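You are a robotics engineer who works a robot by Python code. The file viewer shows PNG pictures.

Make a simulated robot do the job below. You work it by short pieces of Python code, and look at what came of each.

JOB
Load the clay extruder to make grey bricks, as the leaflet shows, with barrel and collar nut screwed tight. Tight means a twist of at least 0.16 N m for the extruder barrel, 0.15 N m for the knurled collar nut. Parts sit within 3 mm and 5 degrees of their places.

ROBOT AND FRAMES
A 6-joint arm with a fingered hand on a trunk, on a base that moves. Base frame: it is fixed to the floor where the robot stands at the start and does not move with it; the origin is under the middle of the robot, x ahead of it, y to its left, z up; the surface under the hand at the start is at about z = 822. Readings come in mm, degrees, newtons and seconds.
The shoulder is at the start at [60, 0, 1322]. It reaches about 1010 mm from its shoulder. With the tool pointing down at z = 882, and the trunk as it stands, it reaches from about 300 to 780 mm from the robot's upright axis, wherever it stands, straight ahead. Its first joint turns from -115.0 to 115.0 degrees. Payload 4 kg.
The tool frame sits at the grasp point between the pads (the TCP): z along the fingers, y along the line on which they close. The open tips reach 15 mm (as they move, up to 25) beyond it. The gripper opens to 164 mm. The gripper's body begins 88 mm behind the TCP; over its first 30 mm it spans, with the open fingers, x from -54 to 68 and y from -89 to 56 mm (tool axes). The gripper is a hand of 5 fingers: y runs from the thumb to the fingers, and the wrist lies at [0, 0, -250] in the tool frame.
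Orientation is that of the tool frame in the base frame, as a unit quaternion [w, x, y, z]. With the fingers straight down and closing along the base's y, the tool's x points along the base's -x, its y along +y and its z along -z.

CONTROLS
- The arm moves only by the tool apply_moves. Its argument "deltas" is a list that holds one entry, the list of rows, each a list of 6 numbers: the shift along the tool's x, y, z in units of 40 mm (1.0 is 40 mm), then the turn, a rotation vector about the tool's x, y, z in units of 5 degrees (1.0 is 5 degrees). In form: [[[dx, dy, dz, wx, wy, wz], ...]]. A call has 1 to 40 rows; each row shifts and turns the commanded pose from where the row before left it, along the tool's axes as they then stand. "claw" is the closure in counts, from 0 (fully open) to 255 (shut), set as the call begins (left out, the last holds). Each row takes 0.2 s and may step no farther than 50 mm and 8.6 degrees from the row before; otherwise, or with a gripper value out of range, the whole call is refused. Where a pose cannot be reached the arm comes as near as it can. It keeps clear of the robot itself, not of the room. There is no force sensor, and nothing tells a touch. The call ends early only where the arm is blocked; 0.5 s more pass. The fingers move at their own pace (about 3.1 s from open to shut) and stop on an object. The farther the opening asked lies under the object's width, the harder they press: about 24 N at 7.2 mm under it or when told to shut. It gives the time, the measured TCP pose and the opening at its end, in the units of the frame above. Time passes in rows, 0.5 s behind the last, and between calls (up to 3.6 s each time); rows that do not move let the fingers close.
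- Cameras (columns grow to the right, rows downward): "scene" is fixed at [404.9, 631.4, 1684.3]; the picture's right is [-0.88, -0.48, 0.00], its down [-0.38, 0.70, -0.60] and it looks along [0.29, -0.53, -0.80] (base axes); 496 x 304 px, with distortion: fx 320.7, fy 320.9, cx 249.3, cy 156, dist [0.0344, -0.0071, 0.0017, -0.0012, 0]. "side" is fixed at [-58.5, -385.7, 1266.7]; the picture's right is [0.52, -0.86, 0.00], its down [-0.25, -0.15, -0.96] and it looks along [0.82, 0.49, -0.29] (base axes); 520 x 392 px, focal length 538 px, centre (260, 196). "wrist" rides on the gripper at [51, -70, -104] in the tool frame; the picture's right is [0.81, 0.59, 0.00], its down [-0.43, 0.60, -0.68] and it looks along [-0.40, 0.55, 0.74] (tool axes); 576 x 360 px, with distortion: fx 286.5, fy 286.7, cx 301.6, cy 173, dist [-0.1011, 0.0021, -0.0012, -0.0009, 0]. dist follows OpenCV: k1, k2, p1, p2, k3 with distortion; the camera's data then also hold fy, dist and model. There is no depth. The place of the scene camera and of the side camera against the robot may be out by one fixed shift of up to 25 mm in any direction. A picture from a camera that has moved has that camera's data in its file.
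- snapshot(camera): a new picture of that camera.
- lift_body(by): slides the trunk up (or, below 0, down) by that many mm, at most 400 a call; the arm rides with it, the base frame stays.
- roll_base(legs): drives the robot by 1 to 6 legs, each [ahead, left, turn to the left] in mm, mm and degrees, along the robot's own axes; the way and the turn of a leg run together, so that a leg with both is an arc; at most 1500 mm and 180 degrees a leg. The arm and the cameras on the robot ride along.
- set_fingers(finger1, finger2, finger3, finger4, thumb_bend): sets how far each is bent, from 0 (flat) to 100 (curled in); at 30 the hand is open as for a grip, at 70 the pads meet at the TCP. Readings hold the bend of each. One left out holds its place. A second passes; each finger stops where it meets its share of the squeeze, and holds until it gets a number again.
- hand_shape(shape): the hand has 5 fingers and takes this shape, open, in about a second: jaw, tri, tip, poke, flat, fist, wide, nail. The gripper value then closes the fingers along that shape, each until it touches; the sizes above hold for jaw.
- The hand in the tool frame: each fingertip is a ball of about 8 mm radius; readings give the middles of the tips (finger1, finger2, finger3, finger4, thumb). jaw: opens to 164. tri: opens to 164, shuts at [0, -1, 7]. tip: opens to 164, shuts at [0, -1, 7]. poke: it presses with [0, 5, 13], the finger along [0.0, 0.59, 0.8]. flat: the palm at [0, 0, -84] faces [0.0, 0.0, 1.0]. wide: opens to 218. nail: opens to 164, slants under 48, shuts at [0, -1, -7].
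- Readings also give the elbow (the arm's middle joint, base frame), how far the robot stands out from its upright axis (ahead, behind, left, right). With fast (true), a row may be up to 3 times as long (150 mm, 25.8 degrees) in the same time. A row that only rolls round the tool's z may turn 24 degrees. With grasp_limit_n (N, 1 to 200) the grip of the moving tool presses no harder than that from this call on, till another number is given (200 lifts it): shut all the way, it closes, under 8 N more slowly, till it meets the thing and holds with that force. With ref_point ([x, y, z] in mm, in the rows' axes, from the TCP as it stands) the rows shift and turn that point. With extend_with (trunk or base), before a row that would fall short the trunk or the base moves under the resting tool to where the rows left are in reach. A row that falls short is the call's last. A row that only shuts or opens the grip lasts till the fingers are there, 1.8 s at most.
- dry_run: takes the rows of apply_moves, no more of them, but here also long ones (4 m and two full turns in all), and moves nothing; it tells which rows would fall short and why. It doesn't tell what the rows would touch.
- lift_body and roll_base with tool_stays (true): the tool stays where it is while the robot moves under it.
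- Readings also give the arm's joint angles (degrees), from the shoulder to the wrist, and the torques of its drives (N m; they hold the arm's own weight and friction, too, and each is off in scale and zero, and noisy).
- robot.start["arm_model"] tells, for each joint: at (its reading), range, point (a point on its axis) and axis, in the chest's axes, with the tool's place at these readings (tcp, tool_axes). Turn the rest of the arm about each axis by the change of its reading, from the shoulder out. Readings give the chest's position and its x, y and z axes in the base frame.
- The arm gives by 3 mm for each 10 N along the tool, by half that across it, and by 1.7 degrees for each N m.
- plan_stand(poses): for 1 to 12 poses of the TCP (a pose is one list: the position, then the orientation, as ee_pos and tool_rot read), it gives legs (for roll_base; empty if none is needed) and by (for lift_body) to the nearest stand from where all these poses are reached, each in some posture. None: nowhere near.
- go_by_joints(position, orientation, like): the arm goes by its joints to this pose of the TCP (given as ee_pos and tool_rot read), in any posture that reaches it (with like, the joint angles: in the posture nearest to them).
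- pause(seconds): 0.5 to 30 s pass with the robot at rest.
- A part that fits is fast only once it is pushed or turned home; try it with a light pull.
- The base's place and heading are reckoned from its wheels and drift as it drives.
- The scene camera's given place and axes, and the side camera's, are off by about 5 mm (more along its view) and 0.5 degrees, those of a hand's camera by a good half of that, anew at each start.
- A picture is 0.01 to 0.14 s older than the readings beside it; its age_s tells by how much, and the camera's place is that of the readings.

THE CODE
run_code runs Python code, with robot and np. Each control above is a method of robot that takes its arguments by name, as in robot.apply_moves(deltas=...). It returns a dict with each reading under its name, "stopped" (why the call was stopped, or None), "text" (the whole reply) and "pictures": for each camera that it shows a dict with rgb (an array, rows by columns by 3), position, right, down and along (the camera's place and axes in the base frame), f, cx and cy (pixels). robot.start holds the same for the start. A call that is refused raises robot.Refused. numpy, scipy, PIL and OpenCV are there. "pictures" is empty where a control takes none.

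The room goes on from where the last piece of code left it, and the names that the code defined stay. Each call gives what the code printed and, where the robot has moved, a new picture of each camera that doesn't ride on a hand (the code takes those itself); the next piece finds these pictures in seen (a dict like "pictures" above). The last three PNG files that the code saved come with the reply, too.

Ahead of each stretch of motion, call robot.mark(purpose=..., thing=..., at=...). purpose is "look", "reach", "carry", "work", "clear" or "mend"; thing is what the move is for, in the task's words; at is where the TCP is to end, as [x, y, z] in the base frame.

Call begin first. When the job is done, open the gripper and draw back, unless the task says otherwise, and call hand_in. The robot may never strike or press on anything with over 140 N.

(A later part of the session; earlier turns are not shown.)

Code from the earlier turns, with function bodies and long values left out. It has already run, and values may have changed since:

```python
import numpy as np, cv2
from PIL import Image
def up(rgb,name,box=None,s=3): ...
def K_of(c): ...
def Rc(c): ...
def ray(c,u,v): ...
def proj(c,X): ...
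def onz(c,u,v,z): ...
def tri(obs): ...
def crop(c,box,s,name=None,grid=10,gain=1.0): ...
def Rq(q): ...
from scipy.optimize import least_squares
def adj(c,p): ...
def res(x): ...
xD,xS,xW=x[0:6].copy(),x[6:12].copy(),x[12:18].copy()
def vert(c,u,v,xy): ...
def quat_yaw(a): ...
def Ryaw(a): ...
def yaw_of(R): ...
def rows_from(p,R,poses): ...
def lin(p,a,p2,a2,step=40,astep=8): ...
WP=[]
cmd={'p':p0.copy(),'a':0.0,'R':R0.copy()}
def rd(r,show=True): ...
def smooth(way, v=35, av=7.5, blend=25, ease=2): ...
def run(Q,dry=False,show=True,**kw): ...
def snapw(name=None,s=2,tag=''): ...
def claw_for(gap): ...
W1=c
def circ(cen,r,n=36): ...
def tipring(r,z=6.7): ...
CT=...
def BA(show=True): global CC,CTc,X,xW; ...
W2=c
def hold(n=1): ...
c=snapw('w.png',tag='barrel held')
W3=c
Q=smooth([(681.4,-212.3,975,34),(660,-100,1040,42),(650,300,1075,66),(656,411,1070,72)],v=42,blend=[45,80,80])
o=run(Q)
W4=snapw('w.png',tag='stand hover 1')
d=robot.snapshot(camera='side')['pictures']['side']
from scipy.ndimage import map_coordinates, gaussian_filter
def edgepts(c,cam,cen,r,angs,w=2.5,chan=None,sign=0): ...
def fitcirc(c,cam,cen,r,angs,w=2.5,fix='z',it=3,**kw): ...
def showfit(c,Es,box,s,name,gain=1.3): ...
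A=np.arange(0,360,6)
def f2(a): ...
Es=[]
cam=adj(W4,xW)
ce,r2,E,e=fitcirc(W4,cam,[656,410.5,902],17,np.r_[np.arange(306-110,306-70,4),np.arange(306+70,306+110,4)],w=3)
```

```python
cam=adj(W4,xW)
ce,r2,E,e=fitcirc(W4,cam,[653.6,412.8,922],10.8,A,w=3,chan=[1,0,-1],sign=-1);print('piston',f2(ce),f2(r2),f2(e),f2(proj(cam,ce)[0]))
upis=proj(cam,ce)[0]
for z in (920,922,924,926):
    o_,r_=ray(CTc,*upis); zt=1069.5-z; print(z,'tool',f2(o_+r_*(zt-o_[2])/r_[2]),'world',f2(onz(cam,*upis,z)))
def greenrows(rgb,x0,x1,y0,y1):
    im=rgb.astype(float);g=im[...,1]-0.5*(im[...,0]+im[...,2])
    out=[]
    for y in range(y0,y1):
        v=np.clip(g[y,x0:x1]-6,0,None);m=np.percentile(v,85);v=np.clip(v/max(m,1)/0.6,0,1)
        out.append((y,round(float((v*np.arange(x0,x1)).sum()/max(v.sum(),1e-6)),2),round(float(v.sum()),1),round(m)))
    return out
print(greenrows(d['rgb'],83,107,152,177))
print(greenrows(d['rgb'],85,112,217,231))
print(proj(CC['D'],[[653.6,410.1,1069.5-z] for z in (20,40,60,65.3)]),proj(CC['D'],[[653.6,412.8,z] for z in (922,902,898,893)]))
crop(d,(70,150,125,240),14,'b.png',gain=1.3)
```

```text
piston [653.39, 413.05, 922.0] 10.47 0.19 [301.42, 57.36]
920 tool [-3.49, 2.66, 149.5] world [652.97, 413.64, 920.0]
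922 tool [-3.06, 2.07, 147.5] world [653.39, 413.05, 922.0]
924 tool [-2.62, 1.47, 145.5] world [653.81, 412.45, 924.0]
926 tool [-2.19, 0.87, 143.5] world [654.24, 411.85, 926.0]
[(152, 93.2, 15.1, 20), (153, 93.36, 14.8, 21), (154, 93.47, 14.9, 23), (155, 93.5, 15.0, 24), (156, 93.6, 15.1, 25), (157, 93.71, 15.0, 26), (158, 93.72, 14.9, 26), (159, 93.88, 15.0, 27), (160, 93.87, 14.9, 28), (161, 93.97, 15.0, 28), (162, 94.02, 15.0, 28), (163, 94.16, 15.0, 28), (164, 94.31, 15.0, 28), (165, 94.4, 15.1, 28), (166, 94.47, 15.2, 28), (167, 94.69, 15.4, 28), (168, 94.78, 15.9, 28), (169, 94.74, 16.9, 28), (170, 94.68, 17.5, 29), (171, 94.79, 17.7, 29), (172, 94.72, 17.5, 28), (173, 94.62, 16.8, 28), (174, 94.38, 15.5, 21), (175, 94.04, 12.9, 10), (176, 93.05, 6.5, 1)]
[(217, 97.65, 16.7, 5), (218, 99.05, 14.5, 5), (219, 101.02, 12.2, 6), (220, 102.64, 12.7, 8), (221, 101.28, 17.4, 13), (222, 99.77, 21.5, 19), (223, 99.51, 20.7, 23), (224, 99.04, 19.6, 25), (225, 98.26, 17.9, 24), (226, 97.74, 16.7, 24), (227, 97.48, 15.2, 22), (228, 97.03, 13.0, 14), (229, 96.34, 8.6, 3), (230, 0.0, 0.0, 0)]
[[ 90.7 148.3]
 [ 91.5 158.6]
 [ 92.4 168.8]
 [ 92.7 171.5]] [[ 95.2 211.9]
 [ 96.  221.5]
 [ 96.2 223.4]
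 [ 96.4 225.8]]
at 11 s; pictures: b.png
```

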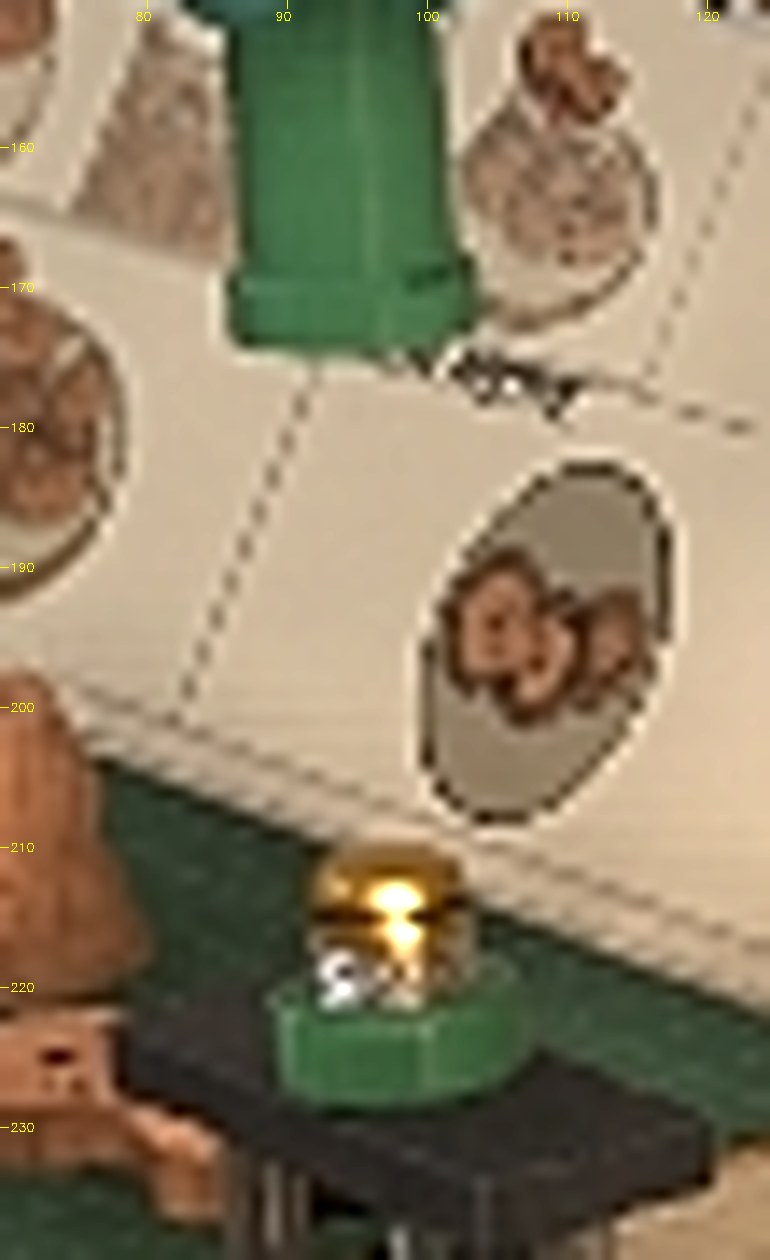

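```python
Q=smooth([(656.1,413.5,1000,108)],v=20,av=8);print(Q,run(Q,dry=True))
o=run(Q)
W5=snapw('w.png',tag='stand hover 2')
crop(W5,(255,40,355,205),8,'a.png',gain=1.3)
d=robot.snapshot(camera='side')['pictures']['side'];crop(d,(65,170,130,240),14,'b.png',gain=1.3)
def tcp_from_cam(c):
    Rt=Rc(c).T@Rc(CT); return c['position']-Rt@CT['position'],Rt
pc,Rt=tcp_from_cam(W5);print(pc,yaw_of(Rt),np.degrees(Rt[:2,2]))
print(greenrows(d['rgb'],85,109,190,211))
```

```text
[[ 656.   411.2 1065.3   74.4]
 [ 656.   411.5 1056.    79.2]
 [ 656.   412.  1042.    86.4]
 [ 656.1  412.5 1028.    93.6]
 [ 656.1  413.  1014.   100.8]
 [ 656.1  413.3 1004.7  105.6]
 [ 656.1  413.5 1000.   108. ]] every row is in reach
fingertips at the last pose, as now bent (base frame): [[667.0, 397.0, 993.0], [644.0, 398.0, 992.0], [638.0, 419.0, 992.0], [656.0, 432.0, 993.0], [674.0, 419.0, 993.0]]
t 13.2 stopped None pos [ 656.5  412.4 1000.3] err [ 0.4 -1.1  0.3] yaw 108.1 (cmd 108.0) tilt [0.28, -0.2] gap 24.0
  q [-34.8, 69.7, 0.0, 48.4, -0.3, 61.5, -163.1] tau [0.38, -31.81, 1.24, -8.37, -0.09, -0.47, 0.07] trunk [-850.0, 140.0]
  tips [[19.1, -6.2, 6.0], [11.2, 16.3, 7.1], [-11.6, 15.3, 7.4], [-18.0, -5.7, 5.5], [0.2, -20.4, 5.9]] circle [ 0.6 -0.4  6.4] r 19.7 world [657.1 411.9 993.9]
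[655.3 412.2 999.3] 107.99568434702512 [ 0.4 -0.1]
[(190, 95.95, 14.4, 28), (191, 96.02, 14.4, 28), (192, 96.1, 14.3, 29), (193, 96.25, 14.3, 29), (194, 96.38, 14.4, 28), (195, 96.46, 14.6, 28), (196, 96.57, 14.6, 28), (197, 96.69, 14.6, 29), (198, 96.78, 14.6, 29), (199, 96.84, 14.6, 29), (200, 97.0, 14.6, 30), (201, 97.18, 14.9, 30), (202, 97.47, 15.3, 31), (203, 97.7, 15.9, 30), (204, 97.76, 16.4, 31), (205, 97.78, 16.9, 30), (206, 97.79, 17.2, 31), (207, 97.57, 17.1, 30), (208, 96.85, 16.6, 28), (209, 95.62, 15.7, 22), (210, 93.42, 15.7, 11)]
at 13 s; pictures: scene, side, w.png, a.png, b.png
```

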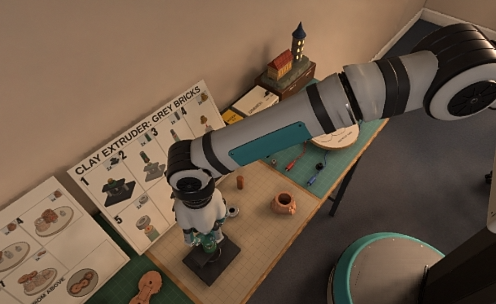

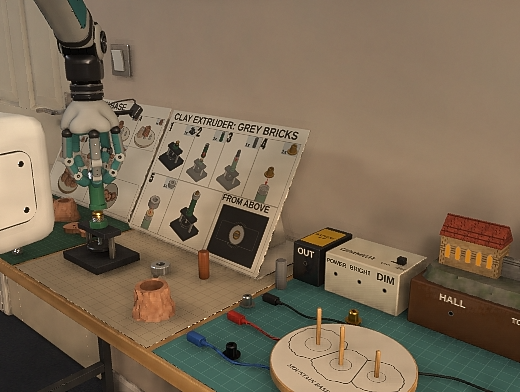

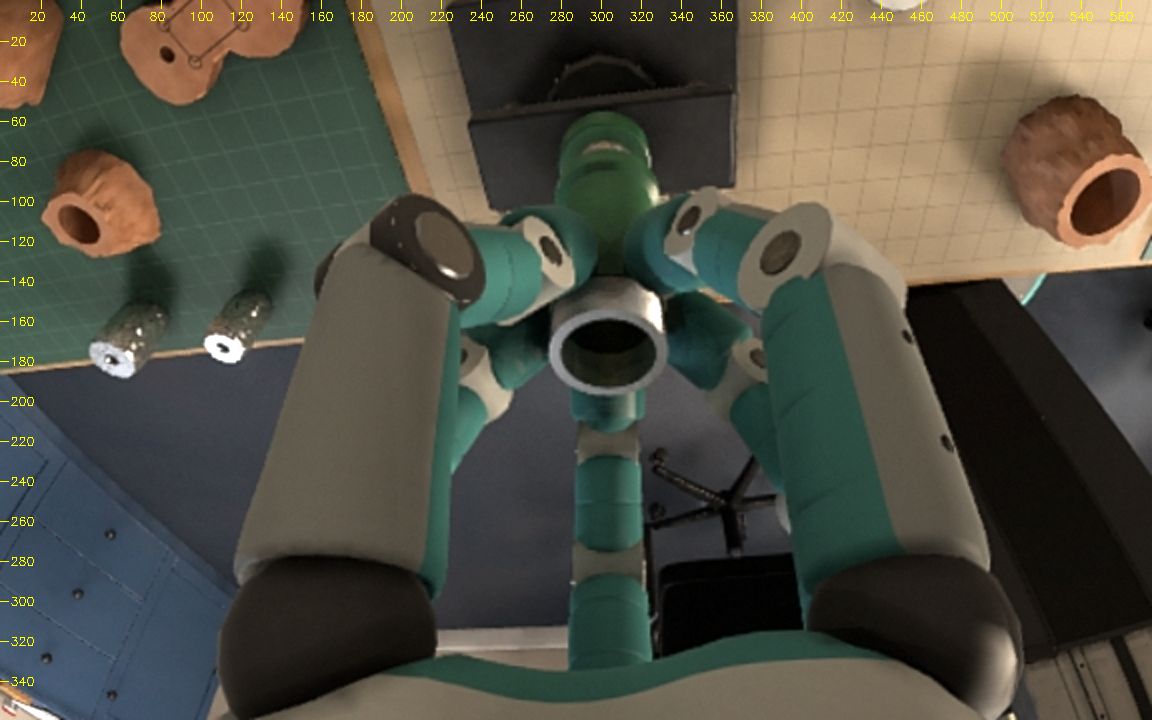

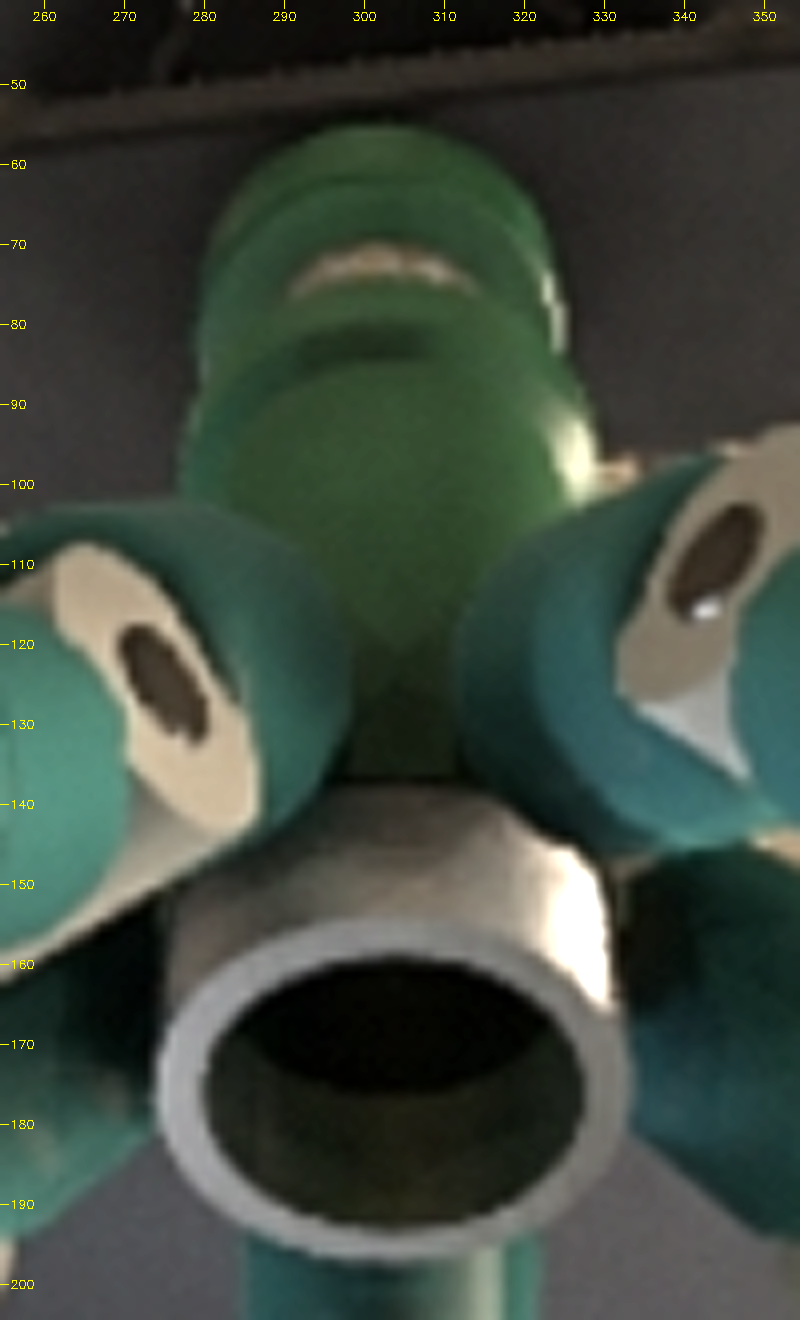

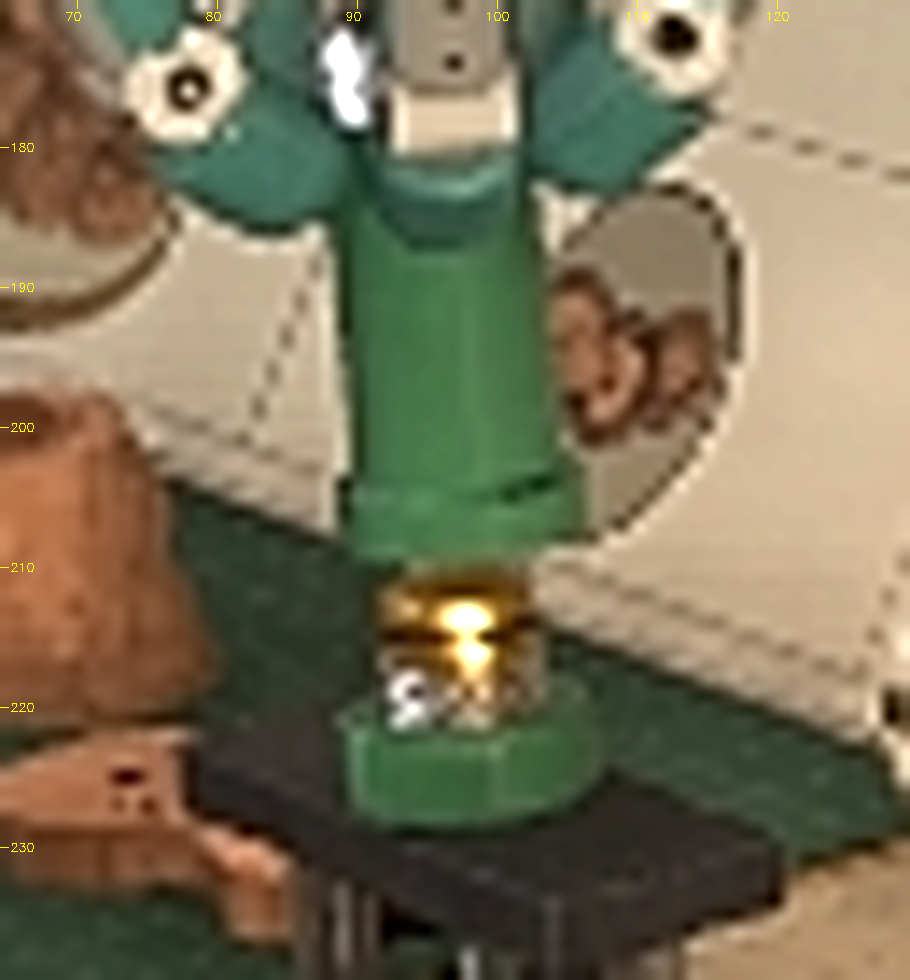

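```python
def look(tag,box=(255,40,355,205),dbox=(65,170,130,240)):
    global d
    c=snapw(None,tag=tag)
    d=robot.snapshot(camera='side')['pictures']['side']
    a=crop(c,box,6,gain=1.4);b=crop(d,dbox,12,gain=1.3)
    H=max(a.shape[0],b.shape[0]);im=np.zeros((H,a.shape[1]+b.shape[1],3),np.uint8);im[:a.shape[0],:a.shape[1]]=a;im[:b.shape[0],a.shape[1]:]=b
    Image.fromarray(im).save('look.png')
    pc,Rt=tcp_from_cam(c);print('  tcp by cam',pc,'err',pc-cmd['p'],'yaw %.2f'%yaw_of(Rt),np.degrees(Rt[:2,2]).round(2).tolist())
    WP[-1]['side']=d
    return c
Q=np.array([[654.5,414.2,z,108] for z in (997,993,990,987,984,981,978.5)])
o=run(Q)
c=look('on piston')
ce,r2,E,e=fitcirc(c,CTc,[-0.9,1,-9],11,A);print('tool top',f2(ce),f2(r2),f2(e))
print(greenrows(d['rgb'],85,109,198,215))
```

```text
t 15.5 stopped None pos [653.  414.2 978. ] err [-1.5  0.  -0.5] yaw 108.1 (cmd 108.0) tilt [0.28, -0.2] gap 24.6
  q [-34.9, 71.9, 0.0, 47.6, -0.4, 60.2, -162.9] tau [-0.37, -32.48, 0.46, -8.35, 0.26, -0.11, 0.0] trunk [-850.0, 140.0]
  tips [[19.1, -6.2, 6.0], [11.2, 16.3, 7.1], [-10.4, 15.6, 5.9], [-18.0, -5.7, 5.5], [0.2, -20.4, 5.9]] circle [ 0.7 -0.5  6.1] r 19.6 world [653.7 413.7 971.9]
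  tcp by cam [652.9 412.8 978.2] err [-1.6 -1.4 -0.3] yaw 108.01 [0.42, -0.29]
tool top [-0.56, 0.86, -9.0] 11.1 0.07
[(198, 95.95, 14.7, 20), (199, 96.11, 14.4, 22), (200, 96.25, 14.4, 25), (201, 96.3, 14.6, 25), (202, 96.37, 14.7, 26), (203, 96.41, 14.8, 27), (204, 96.54, 14.9, 28), (205, 96.61, 14.9, 29), (206, 96.73, 14.9, 30), (207, 96.76, 14.9, 31), (208, 96.5, 15.2, 31), (209, 96.29, 15.8, 30), (210, 96.09, 16.1, 30), (211, 96.18, 16.1, 30), (212, 96.38, 16.3, 30), (213, 96.71, 16.8, 31), (214, 96.97, 17.2, 30)]
at 16 s; pictures: scene, side, look.png
```

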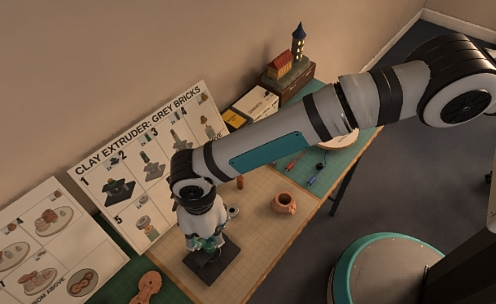

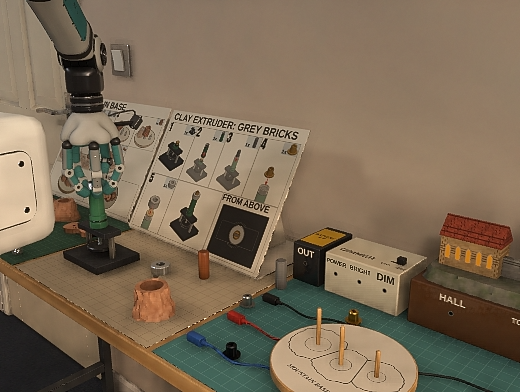

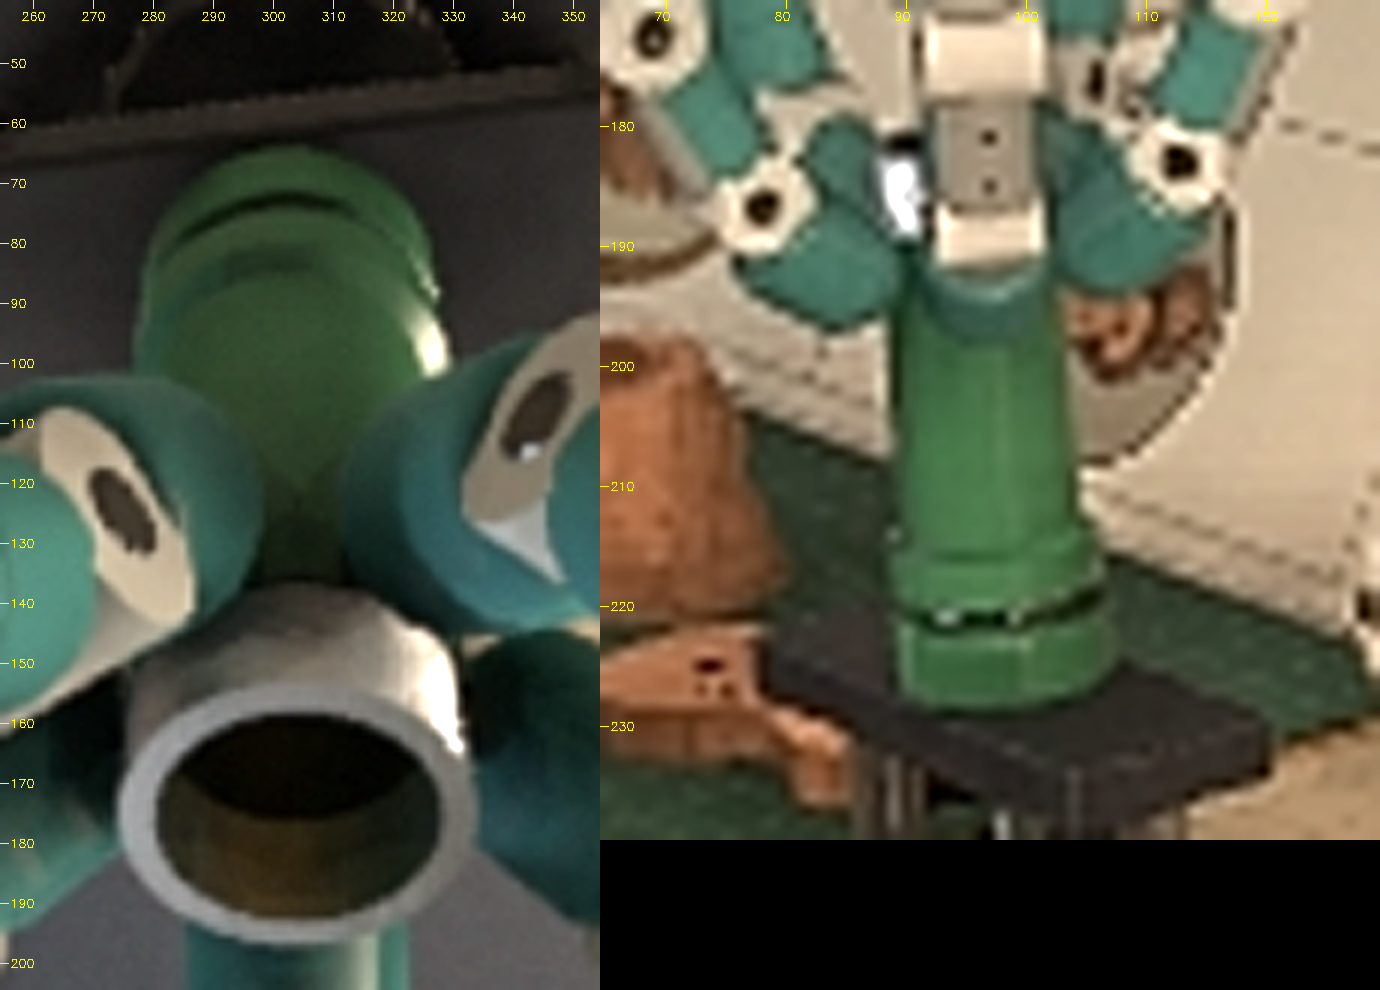

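```python
robot.mark(purpose='work',thing='extruder barrel',at=[654.5,414,974])
x_,y_=654.5,414.2
Q=np.array([[x_,y_,977.5,104],[x_,y_,976.5,96]]+[[x_,y_,976.5,a] for a in (80,60,40,20,5)])
o=run(Q)
c=look('screw 1')
ce,r2,E,e=fitcirc(c,CTc,[-0.9,1,-9],11,A);print('tool top',f2(ce),f2(r2),f2(e))
```

```text
t 17.3 stopped None pos [654.1 414.9 977.3] err [-0.4  0.7  0.8] yaw 5.0 (cmd 5.0) tilt [0.02, -0.34] gap 24.1
  q [-34.9, 72.5, 0.0, 46.3, -0.3, 61.1, -59.9] tau [-0.67, -29.51, 0.76, -7.85, 0.49, 0.09, 0.15] trunk [-850.0, 140.0]
  tips [[19.1, -6.2, 6.0], [11.2, 16.3, 7.1], [-12.2, 15.6, 6.9], [-18.0, -5.7, 5.5], [0.2, -20.4, 5.9]] circle [ 0.4 -0.2  6.3] r 19.8 world [653.7 414.7 971. ]
  tcp by cam [654.8 413.9 978.2] err [ 0.3 -0.3  1.7] yaw 5.01 [0.03, -0.33]
tool top [-0.89, 0.68, -9.0] 11.13 0.07
at 17 s; pictures: scene, side, look.png
```

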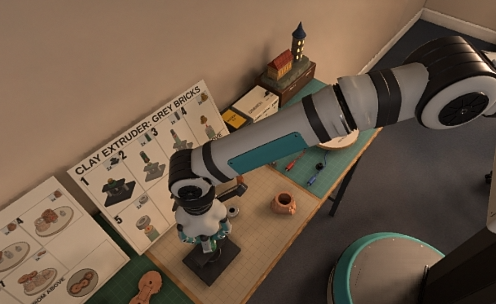

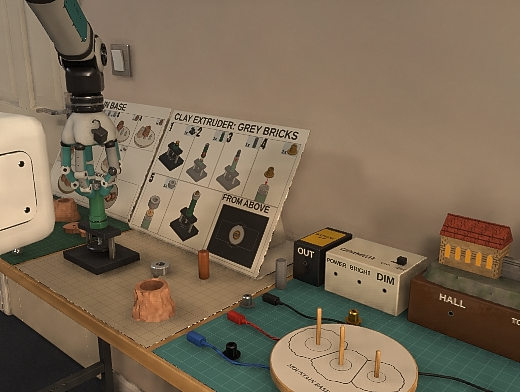

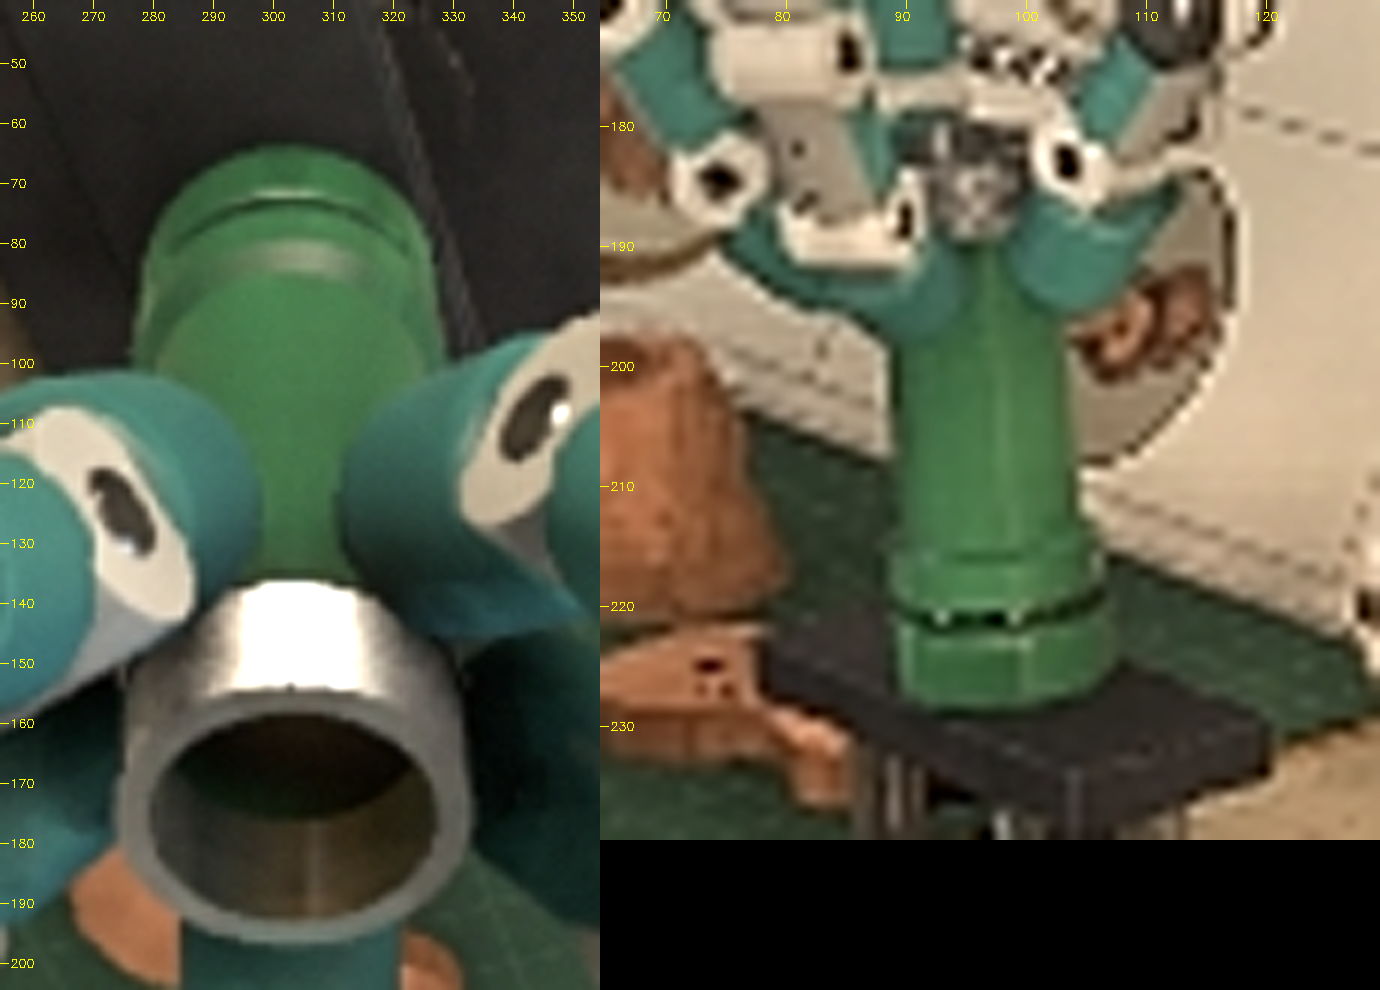

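```python
def roll(a2,step=20):
    a=cmd['a'];n=int(np.ceil(abs(a2-a)/step));return [[*cmd['p'],a+(a2-a)*k/n] for k in range(1,n+1)]
def screw(a2,dz,step=20):
    p=cmd['p']+[0,0,dz];a=cmd['a']+np.sign(a2-cmd['a'])*min(8,abs(a2-cmd['a']))
    n=int(np.ceil(abs(a2-a)/step))
    return np.array([[*p,a]]+[[*p,a+(a2-a)*k/n] for k in range(1,n+1)])
def gapprof(d,y0=214,y1=230): 
    return d['rgb'][y0:y1,91:104,1].astype(float).mean(1).round(0).astype(int).tolist()
print(gapprof(WP[-2]['side']),gapprof(WP[-1]['side']),sep='\n')
o=run(screw(-110,-0.6))
c=look('screw 2');print(gapprof(d))
ce,r2,E,e=fitcirc(c,CTc,[-0.9,1,-9],11,A);print('tool top',f2(ce),f2(r2),f2(e))
```

```text
[90, 90, 81, 95, 93, 93, 84, 52, 59, 91, 80, 76, 76, 77, 61, 29]
[90, 90, 82, 94, 93, 93, 90, 49, 60, 93, 80, 75, 76, 76, 61, 28]
t 19.2 stopped None pos [654.4 412.3 975.6] err [-0.1 -1.9 -0.3] yaw -110.2 (cmd -110.0) tilt [0.29, -0.22] gap 24.9
  q [-34.9, 72.2, 0.0, 47.0, -0.3, 60.5, 55.2] tau [-1.43, -29.89, 1.36, -6.45, 0.72, 0.4, 0.09] trunk [-850.0, 140.0]
  tips [[19.1, -6.2, 6.0], [11.7, 15.4, 6.5], [-10.9, 16.1, 7.2], [-18.0, -5.7, 5.5], [-0.4, -19.2, 5.6]] circle [0.4 0.  6.2] r 19.4 world [654.6 412.7 969.4]
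  tcp by cam [654.5 412.1 975.9] err [ 0.  -2.1  0. ] yaw -110.18 [0.28, -0.2]
[92, 94, 81, 92, 97, 95, 93, 60, 54, 93, 80, 75, 76, 76, 61, 28]
tool top [-0.77, 1.68, -9.0] 11.1 0.08
at 19 s; pictures: scene, side, look.png
```

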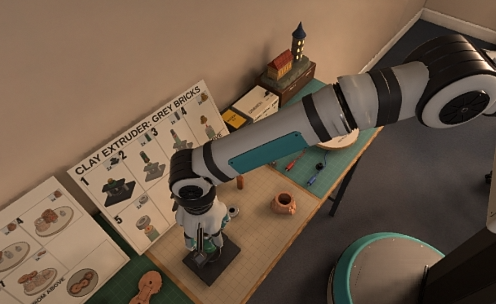

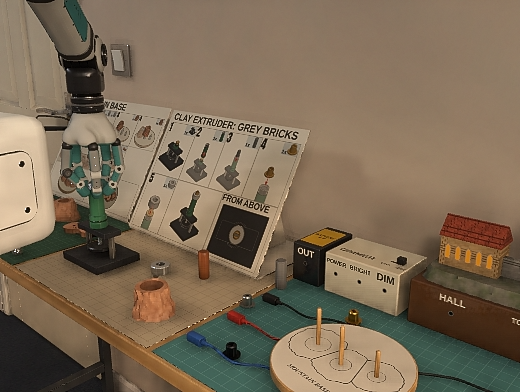

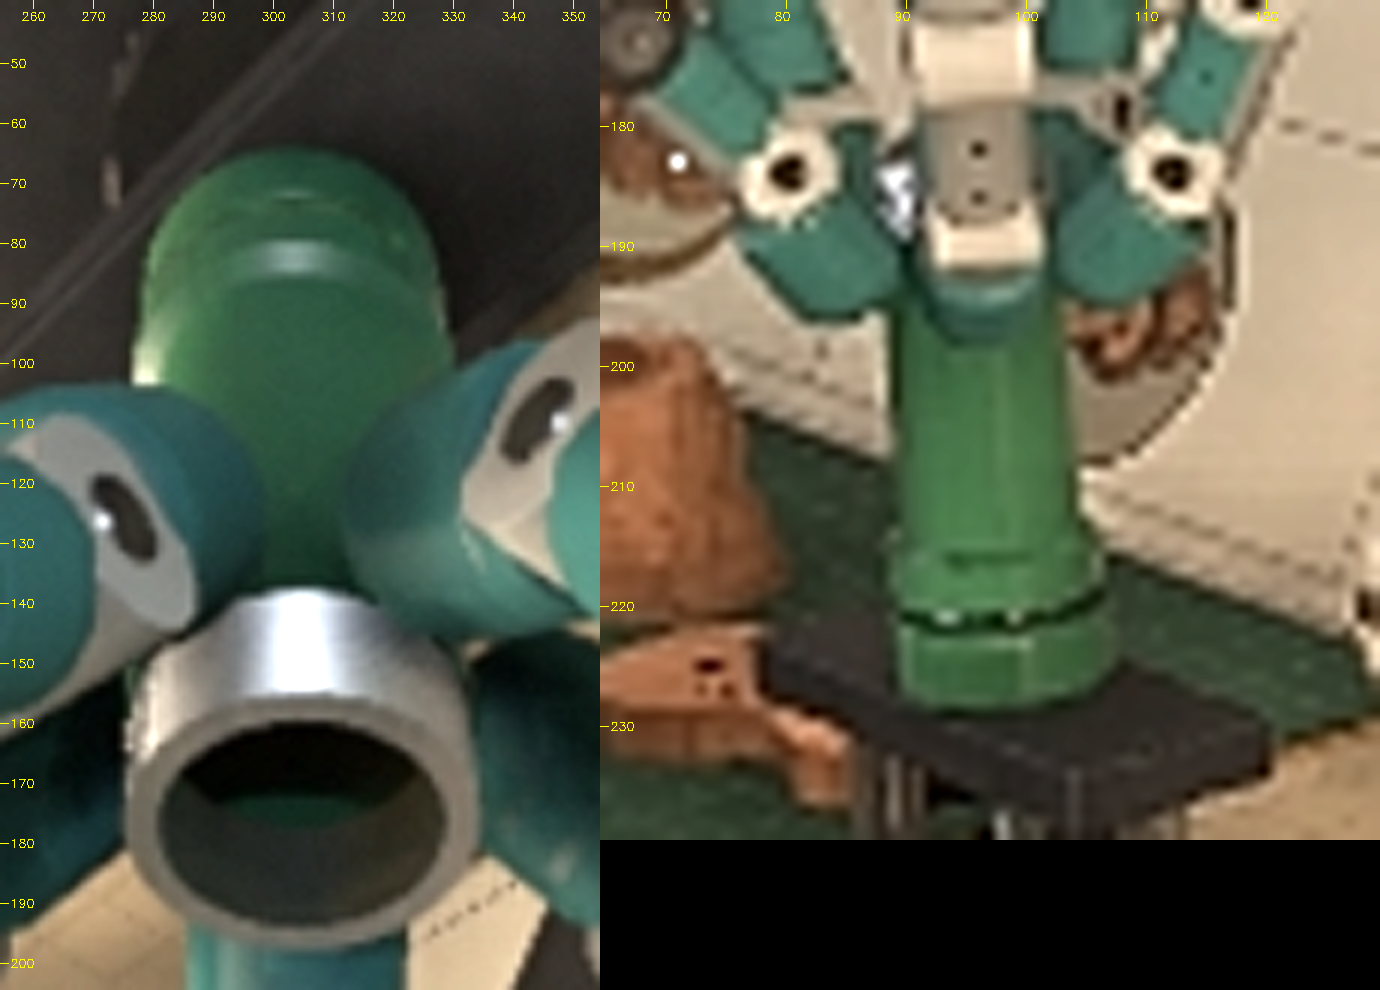

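```python
o=run(screw(-224,-0.9))
c=look('screw 3');print(gapprof(d))
ce,r2,E,e=fitcirc(c,CTc,[-0.9,1,-9],11,A);print('tool top',f2(ce),f2(r2),f2(e))
```

```text
t 20.9 stopped None pos [654.  412.6 975.1] err [-0.5 -1.6  0.1] yaw 136.0 (cmd -224.0) tilt [0.02, -0.26] gap 24.7
  q [-34.9, 72.6, 0.0, 46.3, -0.2, 61.0, 169.1] tau [-0.44, -29.55, 1.16, -7.58, 0.47, -0.16, 0.16] trunk [-850.0, 140.0]
  tips [[19.1, -6.2, 6.0], [11.7, 15.4, 6.5], [-10.9, 16.1, 7.2], [-18.0, -5.7, 5.5], [-0.4, -19.2, 5.6]] circle [0.4 0.  6.2] r 19.4 world [654.3 412.2 968.9]
  tcp by cam [653.1 412.4 976.9] err [-1.4 -1.8  1.9] yaw 135.94 [0.05, -0.23]
[90, 89, 82, 86, 90, 89, 88, 73, 59, 91, 80, 76, 76, 76, 60, 31]
tool top [-0.42, 1.38, -9.0] 11.1 0.08
at 21 s; pictures: scene, side, look.png
```

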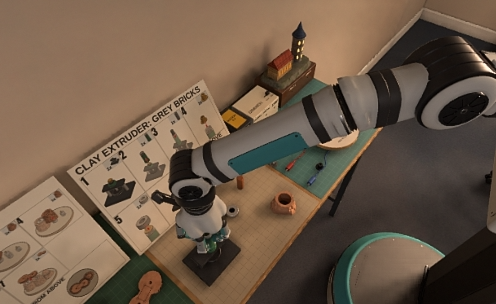

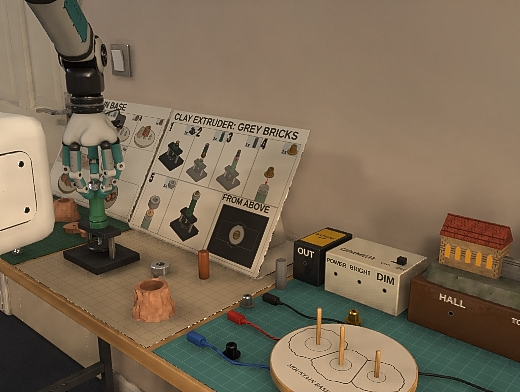

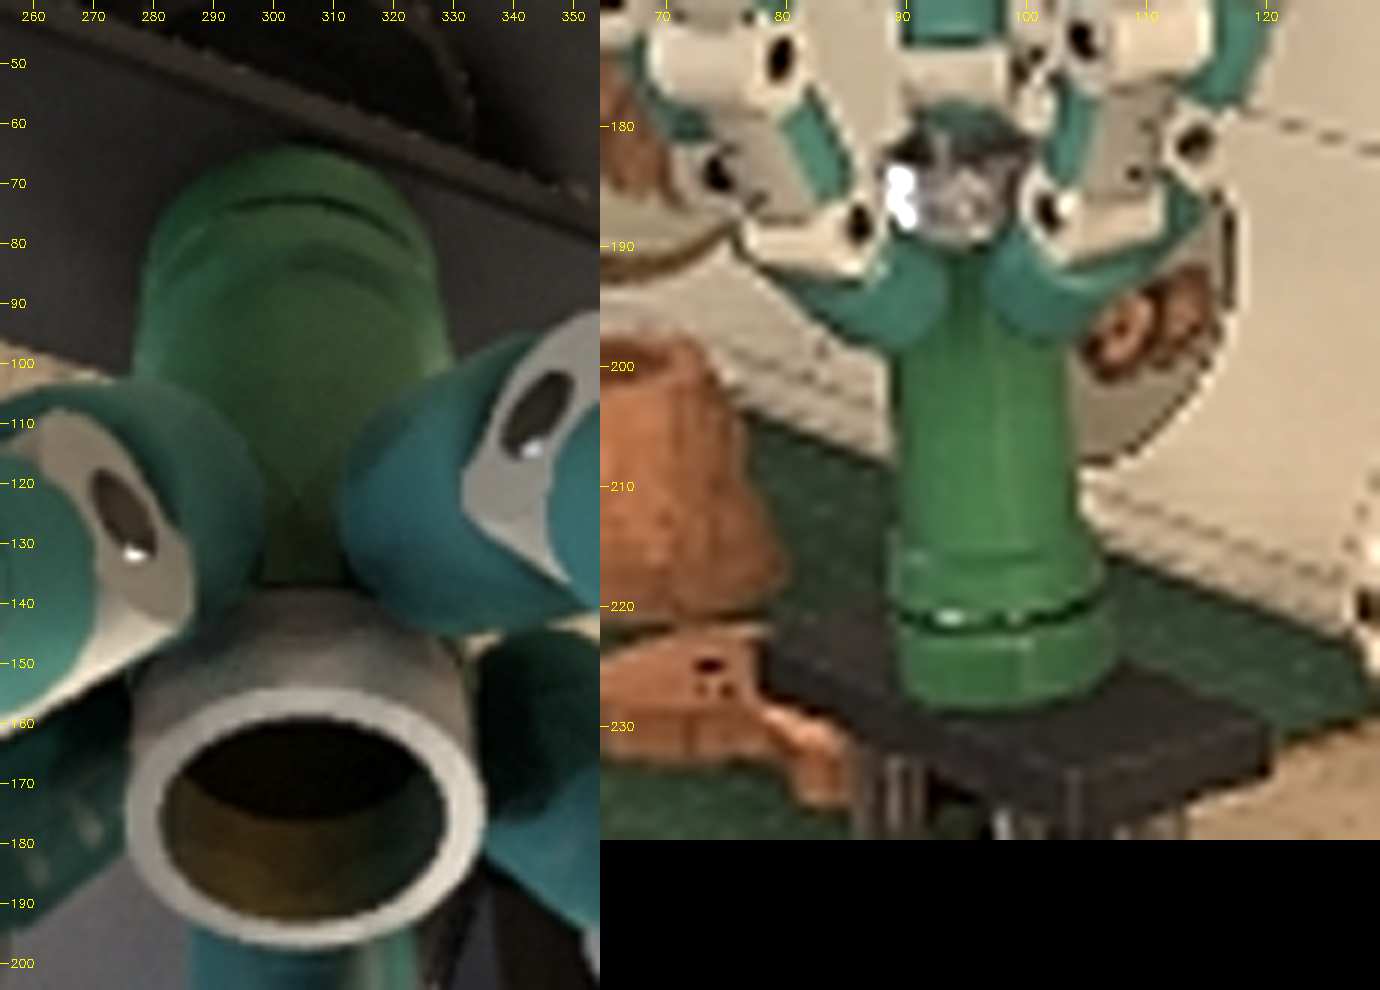

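```python
def regrip(a_back,gap,lim,dz=0):
    Q=np.r_[hold(2),roll(a_back,23.5)]
    o=run(Q,claw=claw_for(gap),show=False);print('open',o['r']['finger_gap'],o['p'],o['r']['joint torques'][6])
    return run(hold(1),claw=255,grasp_limit_n=lim)
o=regrip(108,40,14)
c=look('regrip 1');print(gapprof(d))
o=run(screw(-60,-0.8))
c=look('screw 4');print(gapprof(d))
```

```text
open 41.5 [653.8 413.7 975.1] 0.08
t 27.2 stopped None pos [653.4 413.6 974.6] err [-1.1 -0.6 -0.4] yaw 107.8 (cmd 108.0) tilt [0.19, -0.14] gap 26.6
  q [-34.9, 72.6, 0.0, 46.7, -0.2, 60.6, -162.8] tau [0.99, -32.64, 1.23, -8.03, -0.13, -0.26, 0.03] trunk [-850.0, 140.0]
  tips [[20.2, -6.4, 6.0], [10.9, 16.7, 5.4], [-11.8, 15.0, 6.4], [-18.1, -6.1, 5.5], [0.3, -19.4, 6.2]] circle [ 1.  -0.1  5.9] r 19.8 world [653.8 412.6 968.7]
  tcp by cam [653.1 412.9 972.8] err [-1.4 -1.3 -2.2] yaw 107.80 [0.06, -0.25]
[93, 94, 81, 86, 94, 92, 89, 75, 54, 92, 79, 75, 76, 77, 61, 28]
t 29.5 stopped None pos [654.5 413.5 973.8] err [ 0.  -0.7 -0.4] yaw -60.4 (cmd -60.0) tilt [-0.06, -0.1] gap 26.2
  q [-34.8, 72.8, 0.0, 46.2, 0.0, 60.9, 5.2] tau [-1.86, -32.2, 0.92, -6.87, 0.85, 0.55, 0.02] trunk [-850.0, 140.0]
  tips [[19.0, -5.5, 5.8], [10.9, 16.7, 5.4], [-11.8, 15.0, 6.4], [-17.7, -5.4, 6.1], [0.3, -19.4, 6.2]] circle [0.7 0.2 6. ] r 19.4 world [654.3 414.2 967.8]
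  tcp by cam [657.1 413.2 972.4] err [ 2.6 -1.  -1.8] yaw -60.35 [-0.01, -0.06]
[88, 87, 83, 77, 88, 86, 85, 76, 45, 90, 79, 76, 76, 76, 61, 28]
at 29 s; pictures: scene, side, look.png
```

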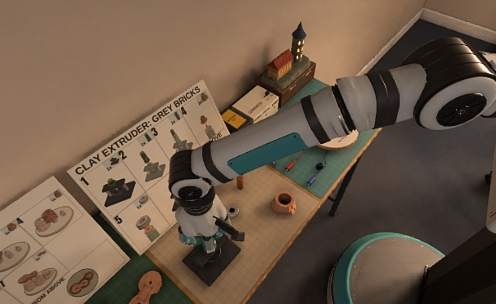

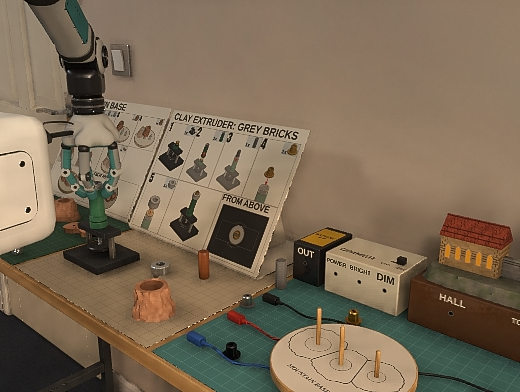

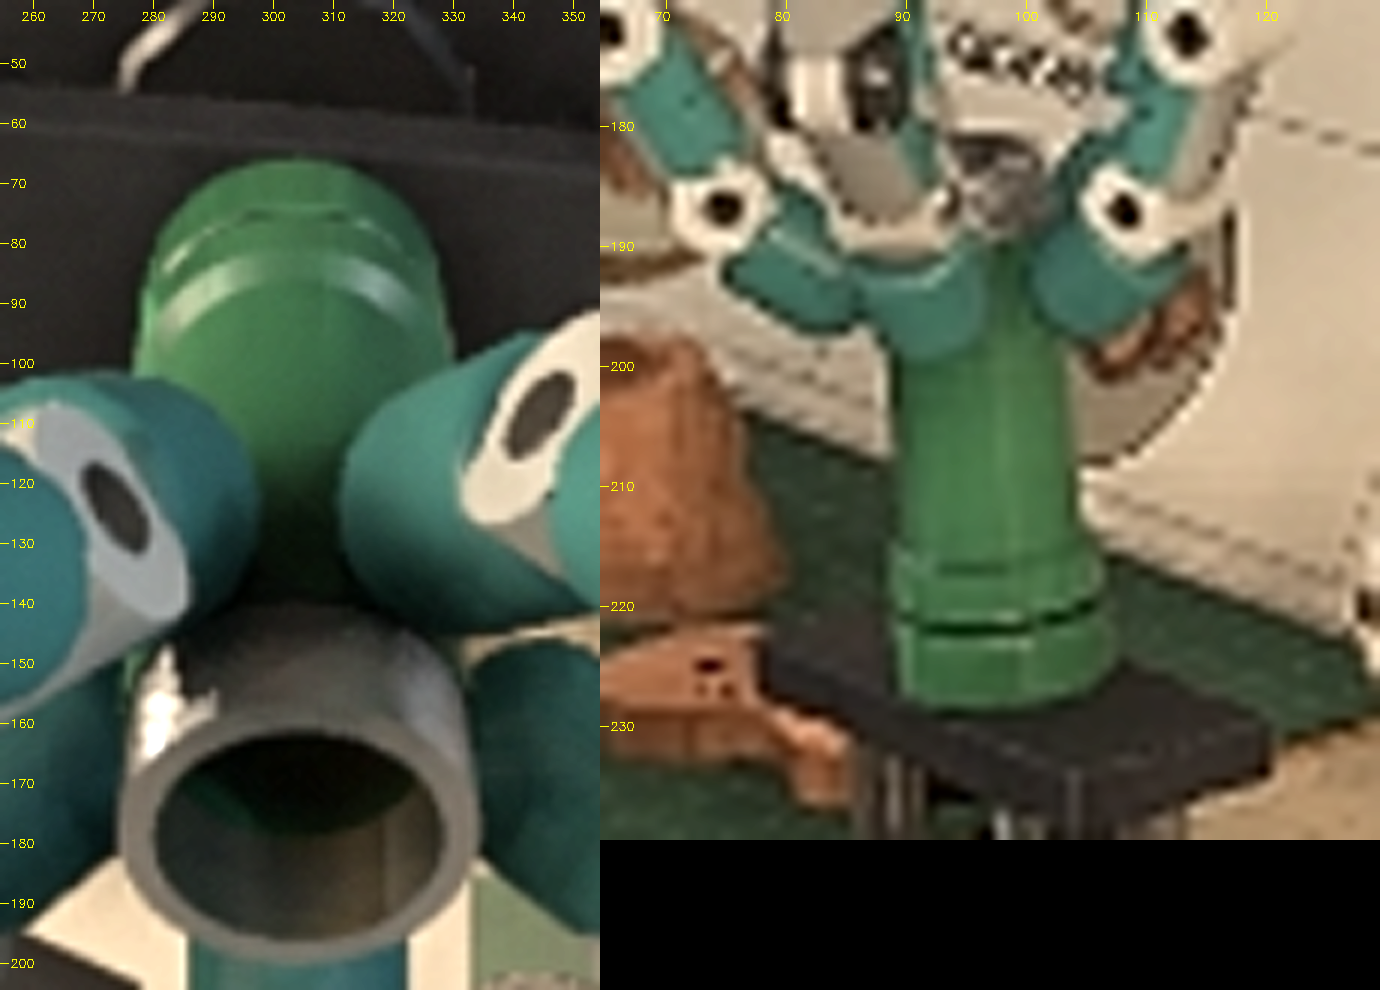

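```python
o=run(screw(-142,-0.4))
c=look('screw 5');print(gapprof(d))
if abs(o['r']['joint torques'][6])<0.22:
    o=run(screw(-224,-0.4))
    c=look('screw 6');print(gapprof(d))
```

```text
t 31.0 stopped None pos [653.8 412.3 973.1] err [-0.7 -1.9 -0.7] yaw -142.3 (cmd -142.0) tilt [0.07, -0.22] gap 26.3
  q [-34.8, 72.5, 0.0, 47.0, -0.1, 60.3, 87.2] tau [-1.08, -32.55, 0.53, -8.25, 1.02, -0.01, 0.14] trunk [-850.0, 140.0]
  tips [[19.0, -5.5, 5.8], [12.0, 16.4, 6.5], [-11.8, 15.0, 6.4], [-16.8, -6.0, 5.6], [0.3, -19.4, 6.2]] circle [1.  0.4 6.1] r 19.3 world [654.8 412.6 967. ]
  tcp by cam [653.9 411.5 973.8] err [-0.6 -2.7 -0. ] yaw -142.39 [0.14, -0.1]
[87, 86, 80, 70, 85, 86, 85, 78, 46, 91, 79, 77, 76, 77, 61, 31]
t 32.3 stopped None pos [653.7 414.2 972.5] err [-0.8  0.  -0.9] yaw 135.8 (cmd -224.0) tilt [-0.02, -0.36] gap 26.3
  q [-34.9, 72.7, 0.0, 46.6, -0.2, 60.6, 169.2] tau [-0.73, -32.84, 1.13, -8.08, 0.21, -0.31, 0.01] trunk [-850.0, 140.0]
  tips [[19.0, -5.5, 5.8], [12.0, 16.4, 6.5], [-11.8, 15.0, 6.4], [-16.8, -6.0, 5.6], [0.3, -19.4, 6.2]] circle [1.  0.4 6.1] r 19.3 world [654.2 413.2 966.4]
  tcp by cam [652.5 413.1 973.6] err [-2.  -1.1  0.2] yaw 135.82 [-0.01, -0.27]
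[89, 86, 86, 70, 84, 86, 84, 79, 44, 91, 81, 78, 75, 76, 61, 28]
at 32 s; pictures: scene, side, look.png
```

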